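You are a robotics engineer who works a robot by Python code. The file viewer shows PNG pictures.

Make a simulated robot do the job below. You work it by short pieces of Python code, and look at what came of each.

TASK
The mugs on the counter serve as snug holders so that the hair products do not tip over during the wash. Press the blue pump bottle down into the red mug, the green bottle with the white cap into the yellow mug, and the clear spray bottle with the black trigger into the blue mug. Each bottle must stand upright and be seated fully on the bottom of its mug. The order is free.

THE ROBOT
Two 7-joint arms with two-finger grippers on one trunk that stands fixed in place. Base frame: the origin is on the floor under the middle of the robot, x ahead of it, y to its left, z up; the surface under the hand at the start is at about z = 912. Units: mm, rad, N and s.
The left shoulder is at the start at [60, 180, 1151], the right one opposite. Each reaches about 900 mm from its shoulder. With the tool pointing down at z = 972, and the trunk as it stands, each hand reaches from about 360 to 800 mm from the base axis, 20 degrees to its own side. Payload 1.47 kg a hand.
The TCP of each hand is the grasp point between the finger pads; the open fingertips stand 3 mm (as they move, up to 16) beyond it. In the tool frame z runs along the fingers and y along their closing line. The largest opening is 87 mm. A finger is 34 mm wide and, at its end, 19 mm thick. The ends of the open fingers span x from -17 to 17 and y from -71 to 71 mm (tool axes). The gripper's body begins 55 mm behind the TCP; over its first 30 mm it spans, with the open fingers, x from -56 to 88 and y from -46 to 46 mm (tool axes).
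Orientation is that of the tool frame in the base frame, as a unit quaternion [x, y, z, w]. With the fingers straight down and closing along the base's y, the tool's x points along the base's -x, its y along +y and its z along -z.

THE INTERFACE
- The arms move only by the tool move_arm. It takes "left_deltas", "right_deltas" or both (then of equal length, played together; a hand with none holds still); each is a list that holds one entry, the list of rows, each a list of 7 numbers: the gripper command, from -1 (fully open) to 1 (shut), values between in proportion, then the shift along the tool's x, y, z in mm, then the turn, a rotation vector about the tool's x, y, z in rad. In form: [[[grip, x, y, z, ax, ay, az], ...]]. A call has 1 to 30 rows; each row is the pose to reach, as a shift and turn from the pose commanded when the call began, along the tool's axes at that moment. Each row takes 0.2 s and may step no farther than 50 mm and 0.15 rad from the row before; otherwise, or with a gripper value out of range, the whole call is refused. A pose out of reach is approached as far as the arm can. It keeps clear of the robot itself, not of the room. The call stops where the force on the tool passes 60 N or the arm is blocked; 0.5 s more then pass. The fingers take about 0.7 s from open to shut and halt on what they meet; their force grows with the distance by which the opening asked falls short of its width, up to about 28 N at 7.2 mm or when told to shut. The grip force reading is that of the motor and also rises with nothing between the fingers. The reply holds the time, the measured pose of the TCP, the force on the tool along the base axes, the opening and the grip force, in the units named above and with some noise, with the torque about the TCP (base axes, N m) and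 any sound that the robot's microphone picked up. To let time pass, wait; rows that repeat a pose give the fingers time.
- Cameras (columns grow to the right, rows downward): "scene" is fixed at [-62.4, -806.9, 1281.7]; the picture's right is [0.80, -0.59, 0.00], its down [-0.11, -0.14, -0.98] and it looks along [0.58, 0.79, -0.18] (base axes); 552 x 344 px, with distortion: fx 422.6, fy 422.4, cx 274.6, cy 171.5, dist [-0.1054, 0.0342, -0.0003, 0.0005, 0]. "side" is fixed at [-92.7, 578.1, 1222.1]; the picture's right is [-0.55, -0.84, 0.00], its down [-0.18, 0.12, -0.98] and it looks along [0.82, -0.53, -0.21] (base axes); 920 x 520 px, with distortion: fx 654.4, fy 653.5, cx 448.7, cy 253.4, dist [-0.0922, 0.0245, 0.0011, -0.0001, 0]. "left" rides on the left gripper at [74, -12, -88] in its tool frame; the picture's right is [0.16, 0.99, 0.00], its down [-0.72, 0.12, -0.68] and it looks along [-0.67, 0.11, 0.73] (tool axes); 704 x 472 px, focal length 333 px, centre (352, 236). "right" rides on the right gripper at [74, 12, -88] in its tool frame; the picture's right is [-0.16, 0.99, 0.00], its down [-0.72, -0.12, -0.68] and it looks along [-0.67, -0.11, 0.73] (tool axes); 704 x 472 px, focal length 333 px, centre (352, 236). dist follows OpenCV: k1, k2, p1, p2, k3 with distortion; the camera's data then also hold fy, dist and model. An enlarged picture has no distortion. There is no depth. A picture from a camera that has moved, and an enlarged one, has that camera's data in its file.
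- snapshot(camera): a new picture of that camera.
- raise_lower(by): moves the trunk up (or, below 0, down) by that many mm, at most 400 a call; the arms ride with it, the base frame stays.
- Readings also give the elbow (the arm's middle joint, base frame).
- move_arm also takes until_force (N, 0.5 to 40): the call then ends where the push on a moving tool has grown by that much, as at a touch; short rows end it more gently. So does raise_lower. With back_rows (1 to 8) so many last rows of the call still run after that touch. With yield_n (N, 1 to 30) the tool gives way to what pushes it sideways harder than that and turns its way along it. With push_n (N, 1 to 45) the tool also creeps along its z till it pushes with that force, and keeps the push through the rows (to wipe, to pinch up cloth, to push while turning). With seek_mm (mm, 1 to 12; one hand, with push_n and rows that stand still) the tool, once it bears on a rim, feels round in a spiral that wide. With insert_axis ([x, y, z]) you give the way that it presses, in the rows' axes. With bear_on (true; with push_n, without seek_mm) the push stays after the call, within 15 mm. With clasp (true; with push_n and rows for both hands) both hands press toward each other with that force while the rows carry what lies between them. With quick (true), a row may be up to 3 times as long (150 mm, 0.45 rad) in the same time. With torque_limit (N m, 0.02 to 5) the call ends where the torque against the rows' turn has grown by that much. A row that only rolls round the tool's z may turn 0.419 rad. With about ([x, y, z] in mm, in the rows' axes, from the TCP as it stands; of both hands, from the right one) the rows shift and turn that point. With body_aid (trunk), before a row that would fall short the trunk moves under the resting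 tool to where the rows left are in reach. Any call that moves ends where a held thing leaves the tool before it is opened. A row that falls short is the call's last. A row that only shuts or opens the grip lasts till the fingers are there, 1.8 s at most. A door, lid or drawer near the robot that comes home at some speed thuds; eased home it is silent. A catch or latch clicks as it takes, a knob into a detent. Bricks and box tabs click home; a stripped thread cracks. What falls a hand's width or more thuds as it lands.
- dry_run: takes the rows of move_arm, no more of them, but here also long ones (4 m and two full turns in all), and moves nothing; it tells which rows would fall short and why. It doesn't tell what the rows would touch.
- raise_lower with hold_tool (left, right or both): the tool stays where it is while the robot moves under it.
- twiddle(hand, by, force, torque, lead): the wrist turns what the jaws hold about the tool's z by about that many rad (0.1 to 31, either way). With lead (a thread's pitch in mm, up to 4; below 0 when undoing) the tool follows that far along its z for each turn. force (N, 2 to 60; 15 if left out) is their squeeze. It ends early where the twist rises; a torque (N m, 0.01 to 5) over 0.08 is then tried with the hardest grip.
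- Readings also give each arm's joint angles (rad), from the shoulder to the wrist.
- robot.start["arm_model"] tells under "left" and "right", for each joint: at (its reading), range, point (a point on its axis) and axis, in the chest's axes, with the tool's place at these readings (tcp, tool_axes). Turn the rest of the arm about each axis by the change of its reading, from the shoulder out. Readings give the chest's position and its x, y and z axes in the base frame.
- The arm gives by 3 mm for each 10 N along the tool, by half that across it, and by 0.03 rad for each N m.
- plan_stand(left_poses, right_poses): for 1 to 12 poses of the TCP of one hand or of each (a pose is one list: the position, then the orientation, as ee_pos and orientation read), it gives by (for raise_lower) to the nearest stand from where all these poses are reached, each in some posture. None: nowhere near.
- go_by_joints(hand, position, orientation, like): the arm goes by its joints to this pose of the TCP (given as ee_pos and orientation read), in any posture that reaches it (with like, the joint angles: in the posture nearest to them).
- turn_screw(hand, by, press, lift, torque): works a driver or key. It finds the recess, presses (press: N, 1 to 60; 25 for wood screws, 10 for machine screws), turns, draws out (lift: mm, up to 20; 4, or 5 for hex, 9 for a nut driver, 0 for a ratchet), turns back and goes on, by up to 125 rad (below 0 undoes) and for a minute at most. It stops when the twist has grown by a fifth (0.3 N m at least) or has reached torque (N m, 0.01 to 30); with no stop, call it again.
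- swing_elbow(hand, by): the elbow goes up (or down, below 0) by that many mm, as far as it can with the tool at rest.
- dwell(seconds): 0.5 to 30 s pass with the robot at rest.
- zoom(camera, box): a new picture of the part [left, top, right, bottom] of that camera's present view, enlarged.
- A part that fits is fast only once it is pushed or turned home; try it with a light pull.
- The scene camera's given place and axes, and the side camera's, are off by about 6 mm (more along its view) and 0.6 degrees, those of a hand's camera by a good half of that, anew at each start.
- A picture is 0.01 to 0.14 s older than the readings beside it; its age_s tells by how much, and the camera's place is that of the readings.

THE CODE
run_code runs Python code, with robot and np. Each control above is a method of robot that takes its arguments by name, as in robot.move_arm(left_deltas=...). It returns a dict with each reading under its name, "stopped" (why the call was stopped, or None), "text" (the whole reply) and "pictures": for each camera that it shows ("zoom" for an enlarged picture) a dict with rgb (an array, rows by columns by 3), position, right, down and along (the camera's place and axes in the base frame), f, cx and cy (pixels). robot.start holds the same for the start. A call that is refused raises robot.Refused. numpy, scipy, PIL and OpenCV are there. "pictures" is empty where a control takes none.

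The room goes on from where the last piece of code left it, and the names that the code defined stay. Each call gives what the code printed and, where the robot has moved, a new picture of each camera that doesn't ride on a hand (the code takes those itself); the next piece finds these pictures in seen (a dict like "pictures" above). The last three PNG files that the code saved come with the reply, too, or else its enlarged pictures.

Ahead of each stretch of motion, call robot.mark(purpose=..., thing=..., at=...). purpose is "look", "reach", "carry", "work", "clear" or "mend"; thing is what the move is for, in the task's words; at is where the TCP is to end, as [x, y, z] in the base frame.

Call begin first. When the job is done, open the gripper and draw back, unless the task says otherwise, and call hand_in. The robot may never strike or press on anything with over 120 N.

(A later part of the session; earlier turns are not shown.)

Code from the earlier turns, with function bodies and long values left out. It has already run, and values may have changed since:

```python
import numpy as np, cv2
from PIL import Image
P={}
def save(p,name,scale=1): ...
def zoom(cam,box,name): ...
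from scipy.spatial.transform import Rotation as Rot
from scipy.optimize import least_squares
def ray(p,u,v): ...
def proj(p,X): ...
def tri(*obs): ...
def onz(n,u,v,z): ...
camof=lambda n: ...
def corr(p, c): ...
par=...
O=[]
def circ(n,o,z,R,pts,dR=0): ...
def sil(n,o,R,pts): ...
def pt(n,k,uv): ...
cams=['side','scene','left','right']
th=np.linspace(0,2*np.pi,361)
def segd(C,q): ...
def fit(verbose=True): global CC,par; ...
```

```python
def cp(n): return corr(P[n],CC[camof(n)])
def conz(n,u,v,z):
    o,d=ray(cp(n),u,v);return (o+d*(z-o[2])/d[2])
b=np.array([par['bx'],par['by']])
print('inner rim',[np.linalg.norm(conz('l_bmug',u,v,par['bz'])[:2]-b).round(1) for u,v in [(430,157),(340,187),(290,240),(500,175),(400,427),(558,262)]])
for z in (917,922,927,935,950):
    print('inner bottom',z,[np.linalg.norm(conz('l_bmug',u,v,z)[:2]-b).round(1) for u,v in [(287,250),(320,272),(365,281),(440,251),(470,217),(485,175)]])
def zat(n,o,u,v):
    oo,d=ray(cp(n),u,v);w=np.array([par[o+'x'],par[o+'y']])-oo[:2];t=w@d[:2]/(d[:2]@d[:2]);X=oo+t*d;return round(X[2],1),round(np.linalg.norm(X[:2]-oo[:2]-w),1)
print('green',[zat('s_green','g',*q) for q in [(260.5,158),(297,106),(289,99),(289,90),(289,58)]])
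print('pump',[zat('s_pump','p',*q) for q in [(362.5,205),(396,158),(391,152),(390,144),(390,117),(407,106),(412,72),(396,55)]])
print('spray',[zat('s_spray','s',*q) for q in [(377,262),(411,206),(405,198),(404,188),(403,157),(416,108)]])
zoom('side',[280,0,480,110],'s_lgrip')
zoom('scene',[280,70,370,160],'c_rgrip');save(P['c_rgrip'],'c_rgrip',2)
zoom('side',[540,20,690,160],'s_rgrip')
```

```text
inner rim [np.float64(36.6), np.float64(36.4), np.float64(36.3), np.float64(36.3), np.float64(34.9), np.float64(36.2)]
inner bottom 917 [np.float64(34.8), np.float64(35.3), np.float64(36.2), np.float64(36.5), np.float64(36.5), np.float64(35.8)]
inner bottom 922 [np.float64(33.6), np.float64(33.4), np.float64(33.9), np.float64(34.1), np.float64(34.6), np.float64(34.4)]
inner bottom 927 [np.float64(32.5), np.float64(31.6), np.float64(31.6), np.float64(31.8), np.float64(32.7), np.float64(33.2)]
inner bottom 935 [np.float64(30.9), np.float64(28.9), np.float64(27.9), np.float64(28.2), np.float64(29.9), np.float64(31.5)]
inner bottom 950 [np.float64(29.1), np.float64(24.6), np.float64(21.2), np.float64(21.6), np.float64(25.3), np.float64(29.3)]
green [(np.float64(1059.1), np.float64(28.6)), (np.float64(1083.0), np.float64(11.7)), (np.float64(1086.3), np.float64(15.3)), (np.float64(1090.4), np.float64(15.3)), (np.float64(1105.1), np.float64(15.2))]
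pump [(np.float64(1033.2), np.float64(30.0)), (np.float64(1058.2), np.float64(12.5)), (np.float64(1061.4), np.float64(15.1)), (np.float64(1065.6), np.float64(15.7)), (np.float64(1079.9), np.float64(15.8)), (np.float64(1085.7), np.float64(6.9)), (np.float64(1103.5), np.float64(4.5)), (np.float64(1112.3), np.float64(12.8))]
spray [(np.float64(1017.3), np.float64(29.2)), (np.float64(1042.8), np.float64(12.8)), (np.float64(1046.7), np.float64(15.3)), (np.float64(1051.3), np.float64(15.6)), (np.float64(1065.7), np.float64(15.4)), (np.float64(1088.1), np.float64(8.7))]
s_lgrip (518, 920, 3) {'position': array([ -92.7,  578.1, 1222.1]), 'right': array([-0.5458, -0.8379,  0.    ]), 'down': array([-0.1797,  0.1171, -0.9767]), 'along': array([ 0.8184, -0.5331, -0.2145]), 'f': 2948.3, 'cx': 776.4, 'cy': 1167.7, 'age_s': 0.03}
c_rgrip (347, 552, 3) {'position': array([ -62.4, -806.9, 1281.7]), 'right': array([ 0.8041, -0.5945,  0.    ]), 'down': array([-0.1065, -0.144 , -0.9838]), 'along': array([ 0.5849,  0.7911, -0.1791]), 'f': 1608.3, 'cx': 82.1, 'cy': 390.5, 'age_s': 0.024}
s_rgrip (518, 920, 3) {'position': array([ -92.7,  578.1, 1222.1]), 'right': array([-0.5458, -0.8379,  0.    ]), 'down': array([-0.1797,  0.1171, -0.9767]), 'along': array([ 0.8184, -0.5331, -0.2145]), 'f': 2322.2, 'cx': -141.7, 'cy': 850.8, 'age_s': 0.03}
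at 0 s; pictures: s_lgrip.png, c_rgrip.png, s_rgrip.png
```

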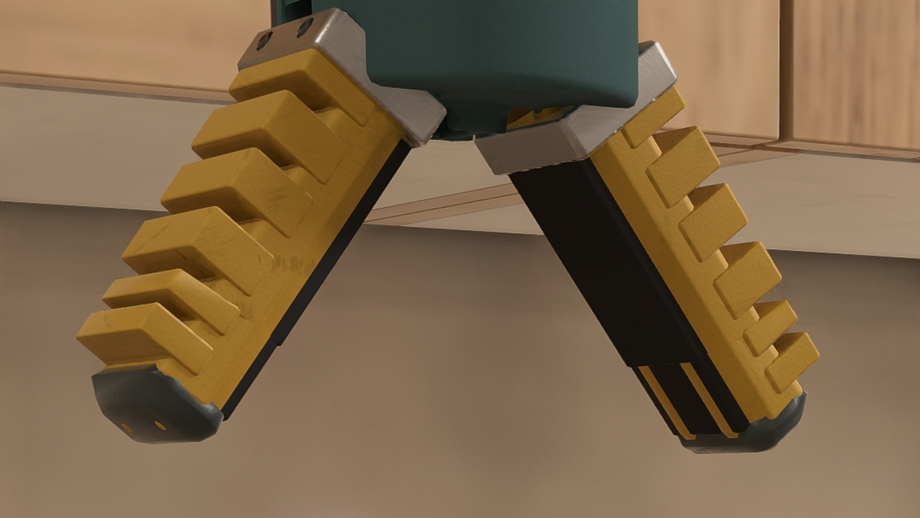

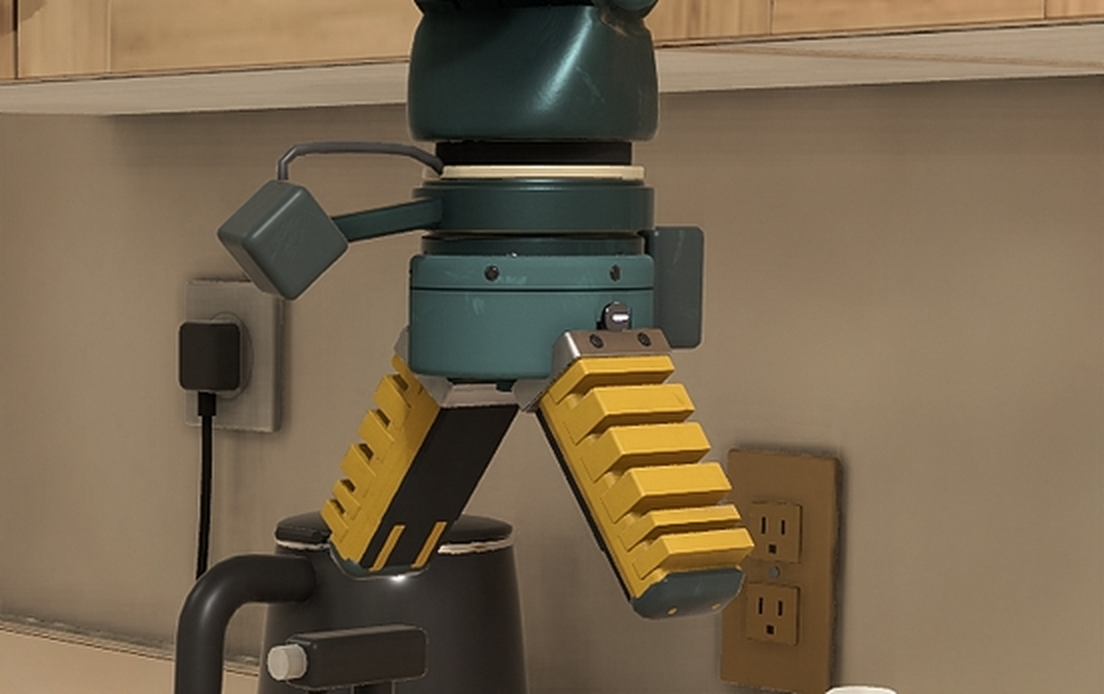

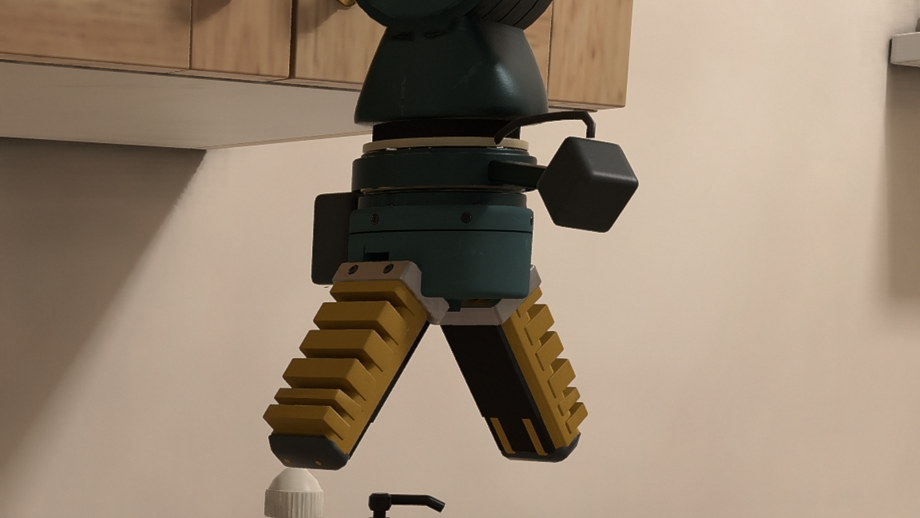

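```python
def onx(n,u,v,x):
    o,d=ray(cp(n),u,v);return (o+d*(x-o[0])/d[0])
T=np.array(robot.start['left_ee_pos'])
for q in [(412,150),(281,343),(226,420),(583,160),(697,362),(738,433)]:
    print(q,(onx('s_lgrip',*q,T[0]-13)-T).round(1))
for q in [(509,174),(627,364),(677,434)]:
    print(q,(onx('s_lgrip',*q,T[0]+13)-T).round(1))
P['_a']=cp('s_lgrip');P['_b']=cp('left0');P['_c']=P['left0']
for nm in ('_b','_c'):
  for a,bq in [((281,343),(759,353)),((697,362),(250,288))]:
    X,e=tri(('_a',*a),(nm,bq[0]/1.5,bq[1]/1.5));print(nm,X-T,e)
```

```text
(412, 150) [-13.   15.7  52.2]
(281, 343) [-13.   43.9  15.8]
(226, 420) [-13.   55.5   1.5]
(583, 160) [-13.  -21.5  52.8]
(697, 362) [-13.  -47.8  15.1]
(738, 433) [-13.  -57.7   1.2]
(509, 174) [ 13.  -18.9  52.3]
(627, 364) [ 13.  -46.4  15.7]
(677, 434) [ 13.  -58.6   1.6]
_b [-13.6  43.9  15.5] [0.3, 0.3]
_b [-13.9 -47.5  15.1] [0.3, 0.3]
_c [-12.7  43.9  15.9] [0.1, 0.1]
_c [-11.8 -51.1  15.3] [2.2, 2.2]
at 0 s; pictures: none, as the robot has not moved
```

```python
from scipy.spatial.transform import Slerp
from scipy.interpolate import make_interp_spline, PchipInterpolator
print('body face',(onx('s_lgrip',560,103,T[0]-34)-T).round(1))
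for nm,a,bq in [('red handle',('s_pump',597,340),('c_pump',322,245)),('yellow handle',('s_green',686,325),('c_green',311,250)),('blue handle',('s_bmug',600,180),('c_green',218,170))]:
    P['_a']=cp(a[0]);P['_b']=cp(bq[0]);print(nm,tri(('_a',*a[1:]),('_b',*bq[1:])))
def ori(yaw,pitch):
    # yaw of the approach and its pitch below level, in degrees; pitch 90 = straight down
    y,p=np.radians([yaw,pitch]);z=np.array([np.cos(y)*np.cos(p),np.sin(y)*np.cos(p),-np.sin(p)]);yy=np.array([-np.sin(y),np.cos(y),0])
    return Rot.from_matrix(np.c_[np.cross(yy,z),yy,z])
last=robot.start
cmd={h:(np.array(last[h+'_ee_pos'],float),ori(0,90)) for h in('left','right')}
AM=robot.start['arm_model']
def fk(h,q,chest=None):
    m=AM[h];R=np.eye(3);t=np.zeros(3);pts=[]
    for i in range(7):
        a=np.array(m['axis'][i]);p=np.array(m['point'][i]);pts.append(R@p+t)
        Ri=Rot.from_rotvec(a/np.linalg.norm(a)*(q[i]-m['at'][i])).as_matrix();t=R@(p-Ri@p)+t;R=R@Ri
    c=np.array(last['chest position']) if chest is None else chest
    return R@m['tcp']+t+c,Rot.from_matrix(R@np.array(m['tool_axes']).T),np.array(pts)+c
def ik(h,p,R,q0,w=3):
    lo,hi=np.array(AM[h]['range']).T
    def f(q):
        a,b,_=fk(h,q);return np.r_[a-p,200*(b*R.inv()).as_rotvec(),w*(q-q0)]
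    s=least_squares(f,np.clip(q0,lo+1e-3,hi-1e-3),bounds=(lo,hi));return s.x,np.linalg.norm(s.fun[:6])
def path(start,wps,v=35,w=0.12,blend=25,ramp=2.5):
    # wps: (position, orientation, grip); corners rounded, speed eased at both ends
    K=[start]+list(wps);ts=[0]
    for a,b in zip(K,K[1:]): ts.append(ts[-1]+max(np.linalg.norm(np.subtract(b[0],a[0]))/v,(b[1]*a[1].inv()).magnitude()/w,1e-3))
    ts=np.array(ts);L=ts[-1];sl=Slerp(ts,Rot.concatenate([k[1] for k in K]));X=np.array([np.r_[k[0],k[2]] for k in K],float)
    n=int(np.ceil(L+ramp));u=(np.arange(n)+.5);sp=np.minimum(1,np.minimum(u,n-u)/ramp);s=np.cumsum(sp)/sp.sum()*L
    out=[]
    for t in s:
        t=min(t,L);hw=min(blend/v,t,L-t);tt=np.clip(t+np.linspace(-hw,hw,9),0,L)
        x=np.array([np.interp(tt,ts,X[:,j]).mean() for j in range(4)]);out.append((x[:3],sl(tt).mean(),float(x[3])))
    return out
def rows(h,pl):
    p0,R0=cmd[h]
    return [[[float(np.clip(g,-1,1)),*map(float,R0.inv().apply(np.array(p,float)-p0)),*map(float,(R0.inv()*R).as_rotvec())] for p,R,g in pl]]
grip={'left':-1,'right':-1}
def here(h): return (*cmd[h],grip[h])
def show(r,h):
    print('t',r['time'],'stopped',r['stopped'],{k:r[h+'_'+k] for k in('ee_pos','orientation','ft_force','ft_torque','width','gripper_force','joint angles','elbow')},r['chest position'])
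def go(h,pl,**kw):
    global last
    r=robot.move_arm(**{h+'_deltas':rows(h,pl)},**kw);last=r
    cmd[h]=(np.array(pl[-1][0],float),pl[-1][1]);grip[h]=pl[-1][2]
    if r['stopped'] or 'push_n' in kw: cmd[h]=(np.array(r[h+'_ee_pos'],float),Rot.from_quat(r[h+'_orientation']));print(r['text'])
    else: show(r,h)
    return r
Rp=ori(55,0);gp=np.array([815,-49.6,1072]);zp=Rp.apply([0,0,1])
pl=path(here('right'),[(gp-75*zp,Rp,-1)])
pl2=[(gp,Rp,-1),(gp+[0,0,115],Rp,-1),(np.array([720,-18,1187]),ori(20,0),-1),(np.array([720,-18,1077]),ori(20,0),-1)]
print(len(pl));print(robot.dry_run(right_deltas=rows('right',pl+pl2))['text'])
q=np.array(last['right_joint angles'])
for p,R,g in pl+pl2:
    q,e=ik('right',p,R,q);print(p.round(),q.round(2),round(e,1),fk('right',q)[2][3].round())
```

```text
body face [-34.   -4.9  59.9]
red handle (array([716.3, -90.3, 976. ]), [1.2, 1.2])
yellow handle (array([477.8,  32.7, 973.7]), [0.4, 0.4])
blue handle (array([545.8, 306.3, 973.2]), [1.2, 1.2])
18
every row is in reach
[ 584. -127. 1174.] [-0.32  0.53 -0.13  1.49 -0.29  1.19  0.31] 0.0 [ 267. -221. 1450.]
[ 592. -126. 1170.] [-0.3   0.52 -0.12  1.52 -0.29  1.12  0.28] 0.0 [ 265. -226. 1451.]
[ 604. -125. 1164.] [-0.27  0.5  -0.1   1.55 -0.28  0.99  0.21] 0.0 [ 262. -234. 1451.]
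[ 616. -124. 1157.] [-0.22  0.49 -0.07  1.59 -0.26  0.86  0.14] 0.0 [ 262. -242. 1450.]
[ 628. -123. 1150.] [-0.17  0.49 -0.03  1.63 -0.23  0.73  0.05] 0.0 [ 262. -252. 1447.]
[ 640. -122. 1144.] [-0.1   0.5   0.03  1.65 -0.19  0.6  -0.05] 0.0 [ 265. -263. 1443.]
[ 653. -121. 1137.] [-0.    0.51  0.11  1.68 -0.15  0.49 -0.17] 0.0 [ 270. -277. 1434.]
[ 665. -120. 1130.] [ 0.12  0.54  0.23  1.69 -0.1   0.38 -0.3 ] 0.0 [ 277. -296. 1422.]
[ 677. -119. 1124.] [ 0.26  0.58  0.39  1.69 -0.08  0.29 -0.44] 0.0 [ 286. -320. 1403.]
[ 689. -118. 1117.] [ 0.41  0.66  0.56  1.69 -0.08  0.22 -0.57] 0.0 [ 295. -347. 1376.]
[ 701. -117. 1111.] [ 0.54  0.76  0.72  1.67 -0.12  0.17 -0.68] 0.0 [ 305. -374. 1341.]
[ 714. -116. 1104.] [ 0.65  0.88  0.87  1.64 -0.17  0.15 -0.8 ] 0.0 [ 314. -398. 1298.]
[ 726. -115. 1097.] [ 0.72  1.02  1.    1.59 -0.23  0.16 -0.92] 0.0 [ 322. -416. 1249.]
[ 738. -114. 1091.] [ 0.77  1.17  1.13  1.52 -0.29  0.2  -1.05] 0.0 [ 328. -424. 1197.]
[ 750. -113. 1084.] [ 0.8   1.33  1.25  1.44 -0.33  0.28 -1.19] 0.0 [ 334. -422. 1144.]
[ 762. -112. 1077.] [ 0.8   1.47  1.36  1.34 -0.35  0.38 -1.35] 0.0 [ 340. -408. 1098.]
[ 770. -111. 1073.] [ 0.78  1.55  1.43  1.27 -0.36  0.46 -1.44] 0.0 [ 345. -396. 1074.]
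[ 772. -111. 1072.] [ 0.78  1.57  1.45  1.24 -0.36  0.48 -1.48] 0.0 [ 346. -391. 1067.]
[ 815.  -50. 1072.] [ 0.56  1.63  1.46  1.01 -0.36  0.5  -1.51] 0.0 [ 387. -324. 1073.]
[ 815.  -50. 1187.] [ 0.51  1.41  1.42  1.03 -0.33  0.48 -1.31] 0.0 [ 393. -332. 1150.]
[ 720  -18 1187] [ 0.59  1.18  1.22  1.82  0.06 -0.79 -1.43] 0.1 [ 365. -372. 1214.]
[ 720  -18 1077] [ 0.64  1.41  1.13  1.8  -0.22 -0.81 -1.38] 0.0 [ 370. -372. 1128.]
at 0 s; pictures: scene, side
```

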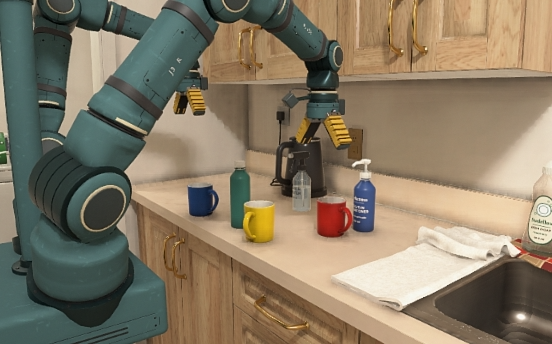

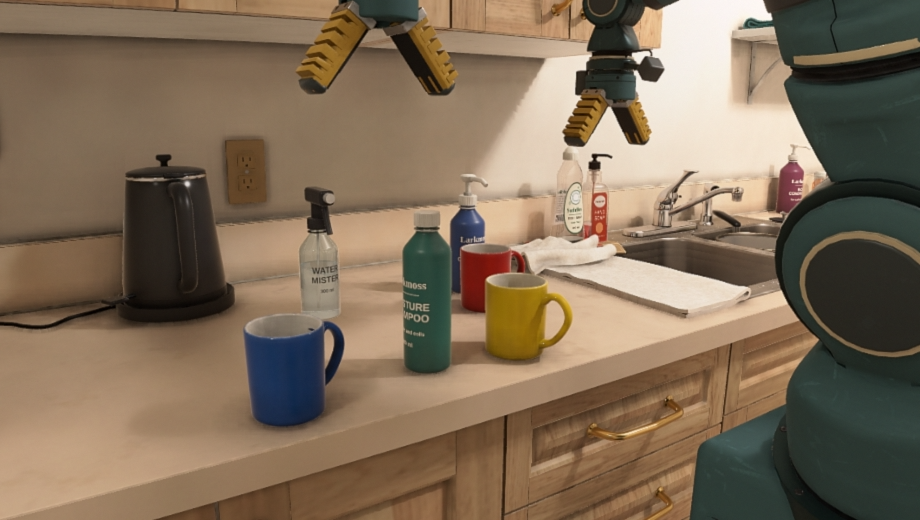

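```python
def box(x,y,z,n=5): return np.array(np.meshgrid(*[np.linspace(*a,n) for a in(x,y,z)])).reshape(3,-1).T
def cyl(R,z0,z1): return np.array([[r*np.cos(a),r*np.sin(a),z] for a in np.linspace(0,6.28,20) for z in np.linspace(z0,z1,7) for r in(R,R/2)])
def handpts(h,g):
    al=np.arcsin((1-g)/2*np.sin(np.radians(36.5)));F=[]
    for s in np.linspace(20,96,14):
        for t in np.linspace(0,36-(s-20)/76*17,4):
            y=18+s*np.sin(al)+(t-18)*np.cos(al);z=-83+s*np.cos(al)-(t-18)*np.sin(al)
            for x in(-17,0,17): F+=[[x,y,z],[x,-y,z]]
    sy=-12 if h=='left' else 12
    return dict(finger=np.array(F),body=np.r_[cyl(37,-60,-125),box((-56,-35),(-18,18),(-70,-108))],cam=box((62,108),(sy-19,sy+19),(-78,-125)),wrist=cyl(48,-125,-235))
def cap(X,a,b,r):
    a,b=np.array(a,float),np.array(b,float);t=np.clip((X-a)@(b-a)/((b-a)@(b-a)),0,1);return np.linalg.norm(X-a-t[:,None]*(b-a),axis=1)-r
def vc(X,c,R,z0,z1):
    dr=np.linalg.norm(X[:,:2]-c[:2],axis=1)-R;dz=np.maximum(z0-X[:,2],X[:,2]-z1);return np.minimum(np.maximum(dr,dz),0)+np.hypot(np.maximum(dr,0),np.maximum(dz,0))
pos={o:np.array([par[o+'x'],par[o+'y'],0.]) for o in 'byrgps'}
def sdf(X):
    D={}
    for o,hd in(('b',(18,-67)),('y',(-63,-32)),('r',(-4,-72))):
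        c=pos[o];D[o]=np.minimum(vc(X,c,39,912,1010),cap(X,c+[hd[0]*.55,hd[1]*.55,997],c+[*hd,985],9))
    for o,zs,zn,zt in(('g',1060,1083,1106),('p',1034,1058,1116),('s',1018,1043,1066)):
        c=pos[o];Y=X-[0,0,c[2]];d=[vc(Y,c,30,912,zs),vc(Y,c,23,912,(zs+zn)/2),vc(Y,c,15.6,912,zt)];c=c*[1,1,0]
        if o=='p': d.append(cap(Y,c+[0,0,1109],c+[-52,0,1103],4))
        if o=='s': d+=[cap(Y,c+[15,0,1099],c+[-45,0,1099],12),cap(Y,c+[-22,0,1088],c+[-36,0,1044],4.5)]
        D[o]=np.min(d,0)
    D['counter']=np.hypot(np.maximum(460-X[:,0],0),X[:,2]-913);D['cab']=np.hypot(np.maximum(720-X[:,0],0),np.maximum(1338-X[:,2],0))
    D['kettle']=np.minimum(vc(X,np.array([980,400]),85,912,1150),cap(X,[865,400,970],[880,400,1110],14))
    return D
def clear(h,pl):
    best={}
    for i,(p,R,g) in enumerate(pl):
        for part,X in handpts(h,g).items():
            for o,d in sdf(R.apply(X)+p).items():
                if d.min()<best.get(o,(80,))[0]: best[o]=(round(float(d.min()),1),part,i)
    print(best)
pl=path(here('right'),[(gp-75*zp,Rp,-1)])
clear('right',pl)
clear('right',path(pl[-1],[(gp,Rp,-1)],v=8))
clear('right',[(np.array([720,-18,1077]),Rp,0.3)])
```

```text
{'p': (42.9, 'finger', 17), 'r': (47.5, 'finger', 17), 'counter': (51.0, 'cam', 17)}
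{'r': (17.8, 'cam', 11), 'p': (10.2, 'finger', 9), 'counter': (51.0, 'cam', 8)}
{'r': (26.6, 'cam', 0), 'p': (13.4, 'finger', 0), 'counter': (56.0, 'cam', 0)}
at 0 s; pictures: none, as the robot has not moved
```

```python
robot.mark(purpose='reach',thing='blue pump bottle',at=gp.tolist())
r=go('right',pl)
def snap(c,name,s=1.5):
    P[name]=robot.snapshot(camera=c)['pictures'][c];save(P[name],name,s);return P[name]
snap('right','right1')
zoom('side',[430,160,620,310],'s_1')
```

```text
t 4.0 stopped None {'ee_pos': [769.4, -110.8, 1072.7], 'orientation': [-0.327, 0.627, 0.327, 0.627], 'ft_force': [0.2, -0.1, -0.9], 'ft_torque': [0.0, 0.02, -0.02], 'width': 86.7, 'gripper_force': 0.1, 'joint angles': [0.775, 1.559, 1.428, 1.25, -0.314, 0.476, -1.503], 'elbow': [346.0, -393.4, 1068.3]} [30.5, 0.8, 1151.1]
s_1 (518, 920, 3) {'position': array([ -92.7,  578.1, 1222.1]), 'right': array([-0.5458, -0.8379,  0.    ]), 'down': array([-0.1797,  0.1171, -0.9767]), 'along': array([ 0.8184, -0.5331, -0.2145]), 'f': 2236.4, 'cx': 196.7, 'cy': 322.5, 'age_s': 0.04}
at 4 s; pictures: scene, side, right1.png, s_1.png
```

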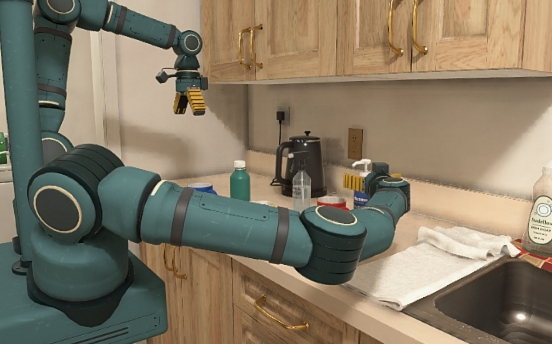

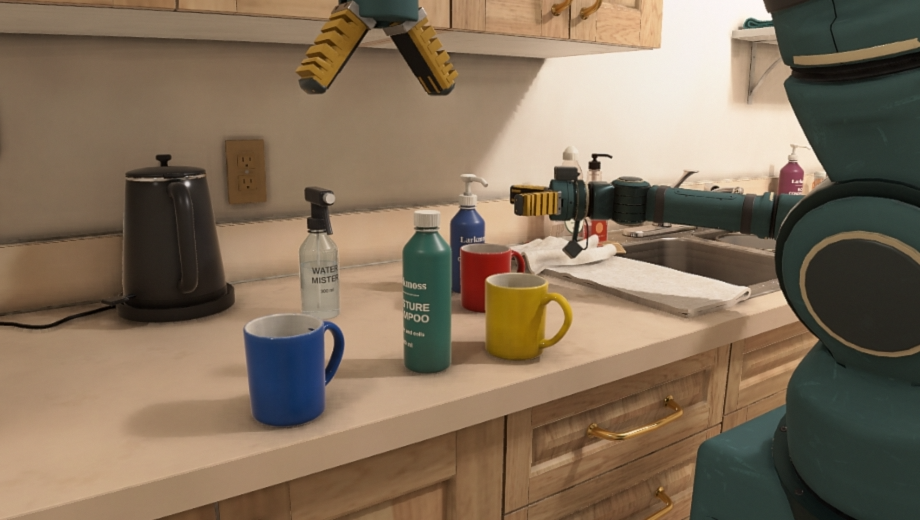

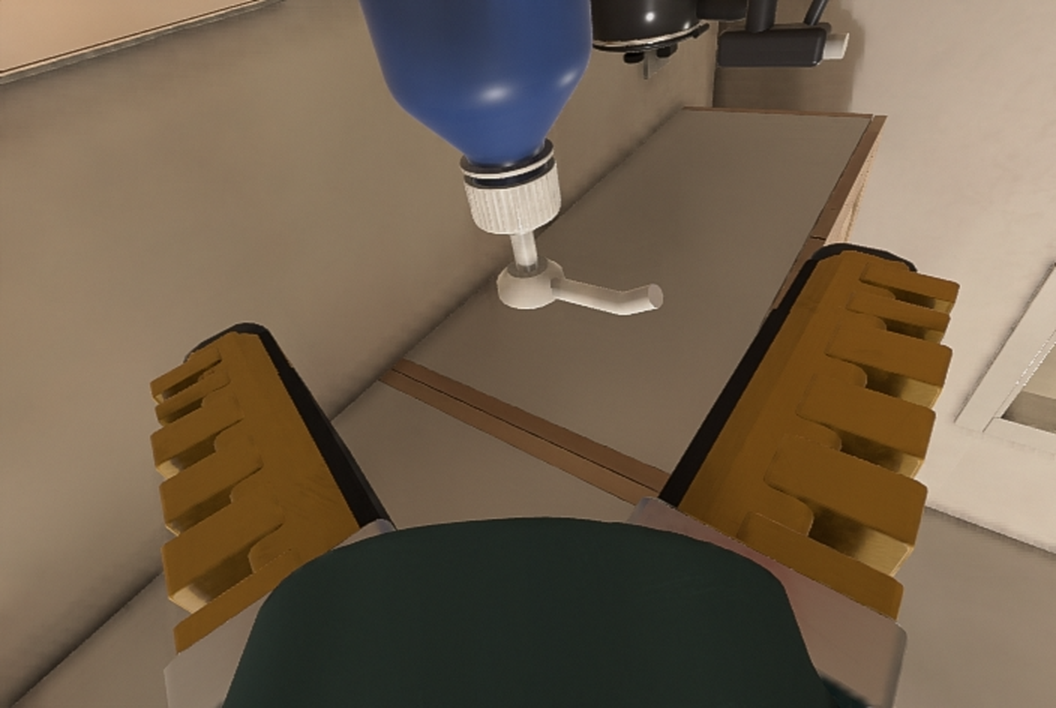

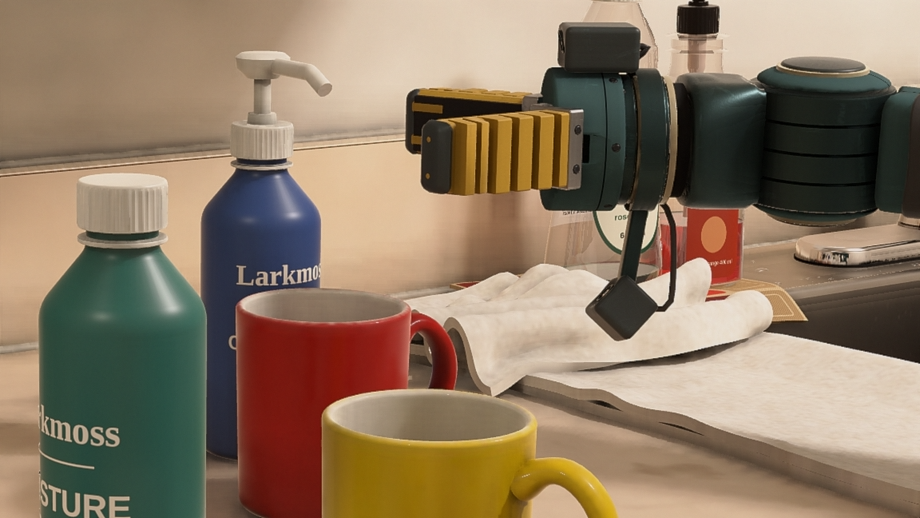

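```python
k=1/1.5
sil('right1','p','pR',np.array([(367,25),(380,65),(591,20),(591,45)])*k);sil('right1','p','pc',np.array([(467,200),(559,185)])*k)
pt('right1',('pnx','pny','pnz'),(656*k,296*k));pt('right1',('snx','sny','snz'),(847*k,46*k))
fit()
print(fk('right',last['right_joint angles'])[0], P['right1']['position']-Rp.apply([74,12,-88]))
Tm=np.array(last['right_ee_pos'])
print('fingertips in side view',proj(cp('s_1'),Tm+Rp.apply([[0,62,3],[0,-62,3],[-17,62,-8],[17,62,-8]])))
print('collar',zat('right1','p',464*k,183*k),zat('right1','p',472*k,219*k),zat('right1','p',556*k,165*k),zat('right1','p',561*k,205*k))
```

```text
bx=530.9±1.5, by=374.5±2.1, yx=543.9±1.2, yy=64.1±1.6, rx=724.3±1.1, ry=-19.3±1.6, gx=561.8±1.2, gy=186.1±1.6, px=821.0±1.2, py=-51.3±1.8, sx=821.2±1.4, sy=219.3±1.9, bR=39.2±0.3, yR=39.2±0.3, rR=39.2±0.3, gR=29.2±0.2, pR=30.2±0.3, sR=29.8±0.2, bz=1008.3±1.3, yz=1008.7±1.3, rz=1008.4±1.4, gz=1104.6±1.3, gc=15.6±0.3, z0=915.3±1.4, pz=1114.6±1.6, pnx=768.4±1.3, pny=-50.9±1.9, pnz=1102.4±1.4, snx=768.4±1.5, sny=219.8±2.0, snz=1099.5±1.3, pc=15.9±0.3, sc=15.9±0.4, k1x=768.6±3.0, k1y=-221.9±3.2, k1z=1343.2±2.3, k2x=773.0±2.9, k2y=-466.3±3.5, k2z=1343.0±2.5
{'side': array([-2.551 ,  0.1506,  6.8806,  0.0005, -0.0009, -0.0028]), 'scene': array([ 2.5951, -0.2608, -9.9584,  0.0053,  0.0064,  0.0009]), 'left': array([ 2.1876,  0.5249,  6.804 ,  0.0017,  0.002 , -0.0004]), 'right': array([-0.0145, -0.1277,  2.7468, -0.0013, -0.0106, -0.0018])}
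rms 0.8148420878777439 max 3.208895657443353
[ 770.92776415 -110.26107686 1072.76395541] [ 769.70455093 -112.09753734 1070.5       ]
fingertips in side view [[423.62569609 159.22357418]
 [408.27972029 125.11013922]
 [448.38940551 122.89373233]
 [446.44078014 195.65458804]]
collar (np.float64(1065.7), np.float64(15.8)) (np.float64(1078.9), np.float64(16.3)) (np.float64(1066.1), np.float64(15.7)) (np.float64(1080.5), np.float64(15.6))
at 4 s; pictures: none, as the robot has not moved
```

```python
def crop(n,c,hw=30,s=8):
    x0,y0=int(c[0]-hw),int(c[1]-hw)
    im=np.array(Image.fromarray(P[n]['rgb']).crop((x0,y0,x0+2*hw,y0+2*hw)).resize((2*hw*s,2*hw*s),Image.BICUBIC))
    im=(255*(im/255.)**.7).astype(np.uint8)
    q=((c[0]-x0+.5)*s,(c[1]-y0+.5)*s);cv2.drawMarker(im,(int(q[0]),int(q[1])),(255,0,255),cv2.MARKER_CROSS,14,1);return im
ims=[crop('right1',(515,206),15,10),crop('right1',(188,244),15,10),crop('left0',(506,235),15,10),crop('left0',(167,192),15,10)]
ims2=[crop('s_1',(427,158),30,5),crop('s_lgrip',(143,423),30,5),crop('c_rgrip',(348,303),30,5),crop('s_rgrip',(301,462),30,5)]
Image.fromarray(np.vstack([np.hstack(ims),np.hstack(ims2)])).save('crops.png')
```

```text
at 4 s; pictures: crops.png
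```

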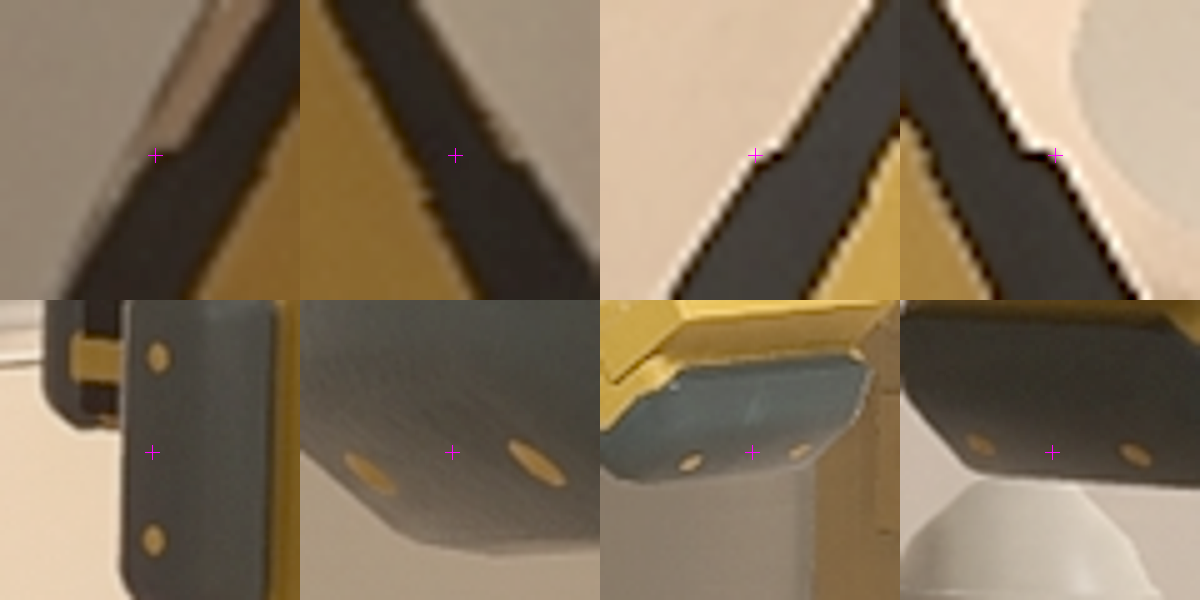

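```python
def mount(h):
    s=-1 if h=='left' else 1
    al=np.array([-0.672,-0.109*s,0.7325]);al/=np.linalg.norm(al);rt=np.array([-0.16*s,0.9871,0]);rt-=al*(rt@al);rt/=np.linalg.norm(rt)
    return np.array([74,12*s,-88.]),np.c_[rt,np.cross(al,rt),al]
TP={};POSE={}
def toolpose(key,h,r,pic,names,Rc):
    m,B=mount(h);Rm=Rot.concatenate([Rot.from_quat(r[h+'_orientation']),Rot.from_matrix(np.c_[pic['right'],pic['down'],pic['along']]@B.T),Rc]).mean()
    p=np.mean([r[h+'_ee_pos'],fk(h,r[h+'_joint angles'],np.array(r['chest position']))[0],pic['position']-Rm.apply(m)],0)
    TP[key]=(h,p,Rm)
    for n in names: POSE[n]=key
    print(key,p.round(1))
toolpose('L0','left',robot.start,P['left0'],['left0','l_bmug','l_ymug','l_green','l_spray'],ori(0,90))
toolpose('R0','right',robot.start,P['right0'],['right0','r_rmug'],ori(0,90))
toolpose('R1','right',last,P['right1'],['right1'],Rp)
par.update(fx=13,fy=45.5,fz=-15.3,dx=8,dy=64,dz=1)
def ft(n,key,f,sx,sy,uv): O.append(('f',n,key,f,sx,sy,np.array(uv,float)))
ft('right1','R1','f',1,1,(515,205.7));ft('right1','R1','f',1,-1,(194.6,244.6));ft('left0','L0','f',1,1,(506,235.8));ft('left0','L0','f',1,-1,(166.5,191.7))
ft('s_lgrip','L0','f',1,1,(281,343));ft('s_lgrip','L0','f',1,-1,(697,362));ft('s_lgrip','L0','f',-1,-1,(627,364))
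ft('s_1','R1','d',-1,1,(428,139));ft('s_1','R1','d',1,1,(427.2,175.8));ft('s_lgrip','L0','d',-1,1,(126.8,427));ft('s_lgrip','L0','d',1,1,(160,425))
ft('c_rgrip','R0','d',1,-1,(335.8,305));ft('c_rgrip','R0','d',-1,-1,(357.6,303));ft('s_rgrip','R0','d',-1,1,(286.6,460.4));ft('s_rgrip','R0','d',1,1,(317.8,462.6))
def campose(n,C,TT):
    p=P[n]
    if n in POSE:
        h,t,R=TT[POSE[n]];m,B=mount(h);p=dict(p);p['position']=t+R.apply(m);p['right'],p['down'],p['along']=(R.as_matrix()@B).T
    return corr(p,C[camof(n)])
SC=np.array([1,1,1,1e-3,1e-3,1e-3])
def fit(verbose=True):
    global par,CC,TF
    ks=list(par);tk=list(TP)
    def un(x):
        y=x[len(ks):].reshape(-1,6)*SC
        return dict(zip(ks,x)),dict(zip(cams,y[:4])),{k:(TP[k][0],TP[k][1]+d[:3],Rot.from_rotvec(d[3:])*TP[k][2]) for k,d in zip(tk,y[4:])},y[4:]
    def res(x):
        v,C,TT,dd=un(x);r=list((dd/[.7,.7,.7,.0015,.0015,.0015]).ravel());cache={}
        for ob in O:
            n=ob[1]
            if n not in cache: cache[n]=campose(n,C,TT)
            p=cache[n]
            if ob[0]=='c':
                _,_,o,z,R,pts,dR=ob
                X=np.c_[v[o+'x']+(v[R]+dR)*np.cos(th),v[o+'y']+(v[R]+dR)*np.sin(th),np.full(361,v[z])]
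                Cc=proj(p,X); s=((X[0]-p['position'])@p['along'])/p['f']
                r+=[segd(Cc,q)*s/np.hypot(0.5 if z!='z0' else 1,s) for q in pts]
            elif ob[0]=='s':
                _,_,o,R,pts=ob
                for q in pts:
                    oo,d=ray(p,*q);d2=d[:2]/np.linalg.norm(d[:2]);w=np.array([v[o+'x'],v[o+'y']])-oo[:2]
                    r.append((abs(d2[0]*w[1]-d2[1]*w[0])-v[R])/np.hypot(0.4,np.linalg.norm(w)/p['f']))
            elif ob[0]=='f':
                _,_,key,f,sx,sy,uv=ob;X=TT[key][1]+TT[key][2].apply([sx*v[f+'x'],sy*v[f+'y'],v[f+'z']]);s=((X-p['position'])@p['along'])/p['f']
                r+=list((proj(p,X)[0]-uv)*s/np.hypot(0.3,s*.7))
            else:
                X=np.array([v[k] for k in ob[2]]);r+=list((proj(p,X)[0]-ob[3])/2)
        for c in cams:
            s=1 if c in('side','scene') else .55
            r+=list(C[c][:3]/(np.array([3.5,3.5,6])*s))+list(C[c][3:]/(0.006*s))
        r.append((v['z0']-914)/2)
        return np.array(r)
    x0=np.r_[[par[k] for k in ks],np.zeros(24+6*len(tk))]
    S=least_squares(res,x0,loss='soft_l1',f_scale=2.5,max_nfev=15)
    sd=np.sqrt(np.diag(np.linalg.pinv(S.jac.T@S.jac)))
    par,CC,TF,_=un(S.x)
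    if verbose:
        print(', '.join(f'{k}={par[k]:.1f}±{s:.1f}' for k,s in zip(ks,sd))); print({c:CC[c].round(4) for c in cams});print({k:t[1].round(1) for k,t in TF.items()}); print('rms',np.sqrt((S.fun**2).mean()),'max',abs(S.fun).max())
def cp(n): return campose(n,CC,TF)
fit()
print('bottle in tool frame',TF['R1'][2].inv().apply([par['px'],par['py'],1072]-TF['R1'][1]))
print('pump',[zat('s_pump','p',*q) for q in [(362.5,205),(396,158),(391,152),(390,144),(390,117),(407,106),(412,72),(396,55)]])
```

```text
L0 [ 461.2  296.4 1237.8]
R0 [ 581.  -127.3 1175.1]
R1 [ 770. -111. 1072.]
bx=529.2±0.9, by=375.6±0.9, yx=542.6±0.8, yy=65.3±0.7, rx=723.1±0.8, ry=-18.0±0.7, gx=560.7±0.8, gy=187.4±0.7, px=819.8±0.8, py=-49.9±0.7, sx=819.6±1.0, sy=220.7±0.9, bR=39.2±0.2, yR=39.3±0.2, rR=39.4±0.2, gR=29.2±0.2, pR=30.0±0.2, sR=29.7±0.2, bz=1006.9±0.9, yz=1007.3±0.9, rz=1006.7±0.9, gz=1102.9±0.8, gc=15.6±0.3, z0=913.7±0.8, pz=1112.4±1.1, pnx=767.6±1.0, pny=-49.5±1.1, pnz=1100.1±1.0, snx=767.0±1.3, sny=221.1±0.9, snz=1097.5±0.8, pc=15.8±0.3, sc=15.8±0.4, k1x=768.2±2.9, k1y=-220.8±2.6, k1z=1340.9±1.7, k2x=772.8±2.7, k2y=-465.1±2.4, k2z=1340.4±1.8, fx=14.1±0.4, fy=45.8±0.3, fz=-13.8±0.7, dx=8.6±0.2, dy=68.2±0.4, dz=1.3±0.7
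{'side': array([-2.4973,  1.1209,  6.2239, -0.0008, -0.0014, -0.0032]), 'scene': array([ 3.9206,  1.0815, -8.9227,  0.005 ,  0.0039,  0.0022]), 'left': array([ 3.7369, -0.0165,  6.7259,  0.002 ,  0.001 , -0.0004]), 'right': array([-0.1325, -2.9376,  1.7816,  0.0005, -0.0045, -0.003 ])}
{'L0': array([ 461.4,  296.4, 1237.5]), 'R0': array([ 580.7, -127.6, 1175.4]), 'R1': array([ 770. , -110.5, 1072.1])}
rms 0.6829074558771717 max 2.3801617118288156
bottle in tool frame [ 0.08301278 -6.0557663  78.20642271]
pump [(np.float64(1029.7), np.float64(30.2)), (np.float64(1054.9), np.float64(12.6)), (np.float64(1058.1), np.float64(15.2)), (np.float64(1062.3), np.float64(15.8)), (np.float64(1076.6), np.float64(15.9)), (np.float64(1082.5), np.float64(7.0)), (np.float64(1100.3), np.float64(4.5)), (np.float64(1109.2), np.float64(12.9))]
at 4 s; pictures: none, as the robot has not moved
```

```python
pos={o:np.array([par[o+'x'],par[o+'y'],0.]) for o in 'byrgps'}
cmd['right']=(TF['R1'][1].copy(),Rp);cmd['left']=(TF['L0'][1].copy(),ori(0,90))
gp=pos['p']+[0,0,1070.5]-1*zp
pl=path(here('right'),[(gp-35*zp,Rp,-0.75),(gp,Rp,-0.25)],v=18,blend=12,ramp=2)
clear('right',pl)
robot.mark(purpose='reach',thing='blue pump bottle',at=gp.tolist())
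r=go('right',pl+[(gp,Rp,0.1),(gp,Rp,1)])
snap('right','right2')
zoom('side',[430,160,620,310],'s_2')
```

```text
{'r': (19.4, 'cam', 6), 'p': (10.2, 'finger', 6), 'counter': (49.5, 'cam', 4)}
t 6.7 stopped None {'ee_pos': [821.4, -51.0, 1070.5], 'orientation': [-0.325, 0.627, 0.328, 0.627], 'ft_force': [0.6, 0.0, 0.7], 'ft_torque': [0.02, 0.04, 0.0], 'width': 24.8, 'gripper_force': 28.6, 'joint angles': [0.539, 1.621, 1.445, 0.955, -0.309, 0.527, -1.543], 'elbow': [389.4, -318.0, 1074.8]} [30.4, 0.8, 1151.1]
s_2 (518, 920, 3) {'position': array([ -92.7,  578.1, 1222.1]), 'right': array([-0.5458, -0.8379,  0.    ]), 'down': array([-0.1797,  0.1171, -0.9767]), 'along': array([ 0.8184, -0.5331, -0.2145]), 'f': 2236.4, 'cx': 196.7, 'cy': 322.5, 'age_s': 0.023}
at 7 s; pictures: scene, side, right2.png, s_2.png
```

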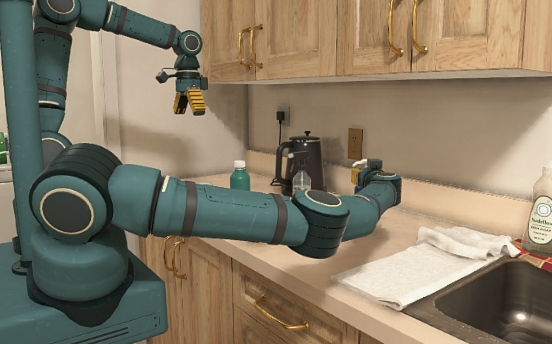

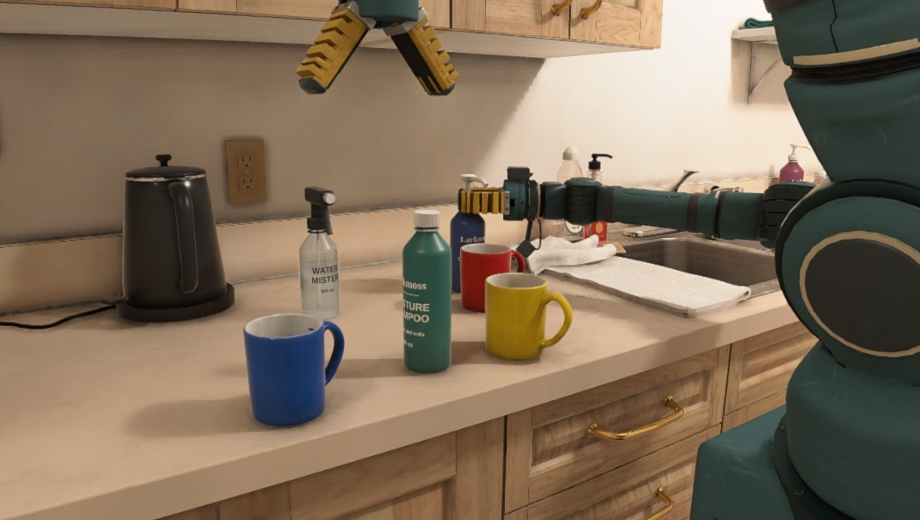

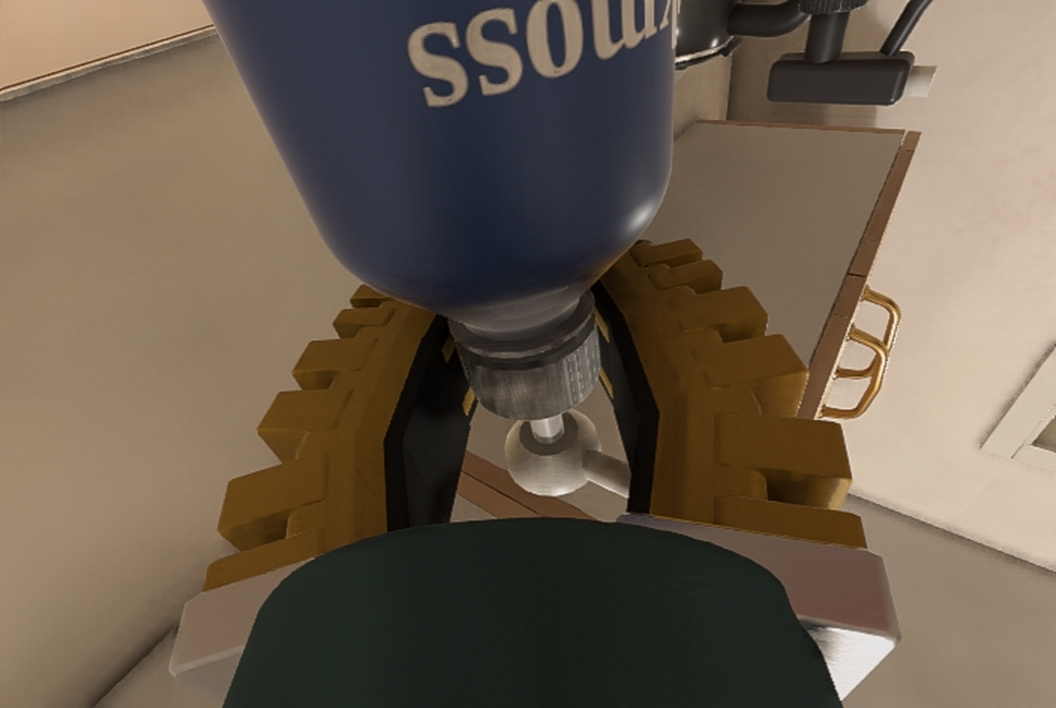

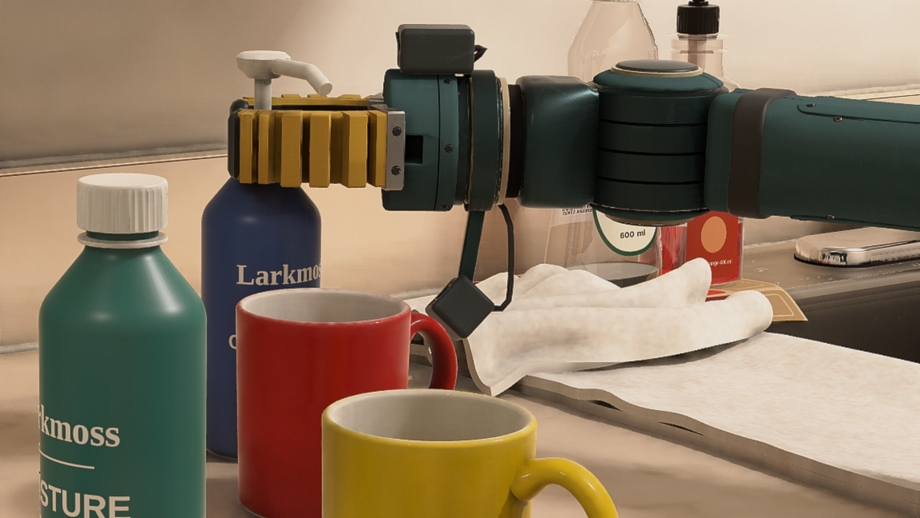

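```python
tp=pos['r']+[0,0,1070.5]-1*zp
robot.mark(purpose='carry',thing='blue pump bottle',at=(tp+[0,0,5]).tolist())
pl=path(here('right'),[(gp+[0,0,118],Rp,1),(tp+[0,0,112],Rp,1)],v=25,blend=30,ramp=3)
for p,R,g in pl: print(p.round(), round(np.linalg.norm((p-tp)[:2])-69.5),round(p[2]-1070.5-95))
r=go('right',pl)
snap('right','right3')
zoom('side',[420,110,580,290],'s_3')
zoom('scene',[290,110,400,235],'c_3');save(P['c_3'],'c_3',2)
```

```text
[ 819.  -51. 1075.] 32 -91
[ 819.  -51. 1087.] 32 -79
[ 819.  -51. 1107.] 32 -58
[ 819.  -51. 1132.] 32 -34
[ 819.  -51. 1156.] 32 -9
[ 815.  -49. 1175.] 27 10
[ 802.  -45. 1185.] 14 20
[ 780.  -38. 1186.] -9 21
[ 757.  -30. 1185.] -33 19
[ 738.  -24. 1183.] -53 18
[ 726.  -20. 1183.] -65 17
[ 723.  -19. 1182.] -70 17
t 9.4 stopped None {'ee_pos': [723.5, -21.7, 1181.7], 'orientation': [-0.326, 0.627, 0.327, 0.628], 'ft_force': [-0.4, -0.4, -3.1], 'ft_torque': [-0.04, 0.02, -0.03], 'width': 26.2, 'gripper_force': 28.6, 'joint angles': [0.695, 1.306, 1.351, 1.545, -0.267, 0.155, -1.269], 'elbow': [354.7, -393.9, 1165.1]} [30.5, 0.8, 1151.1]
s_3 (518, 920, 3) {'position': array([ -92.7,  578.1, 1222.1]), 'right': array([-0.5458, -0.8379,  0.    ]), 'down': array([-0.1797,  0.1171, -0.9767]), 'along': array([ 0.8184, -0.5331, -0.2145]), 'f': 1863.8, 'cx': 312.4, 'cy': 412.8, 'age_s': 0.03}
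c_3 (347, 552, 3) {'position': array([ -62.4, -806.9, 1281.7]), 'right': array([ 0.8041, -0.5945,  0.    ]), 'down': array([-0.1065, -0.144 , -0.9838]), 'along': array([ 0.5849,  0.7911, -0.1791]), 'f': 1158.0, 'cx': 81.0, 'cy': 170.4, 'age_s': 0.024}
at 9 s; pictures: scene, side, right3.png, s_3.png, c_3.png
```

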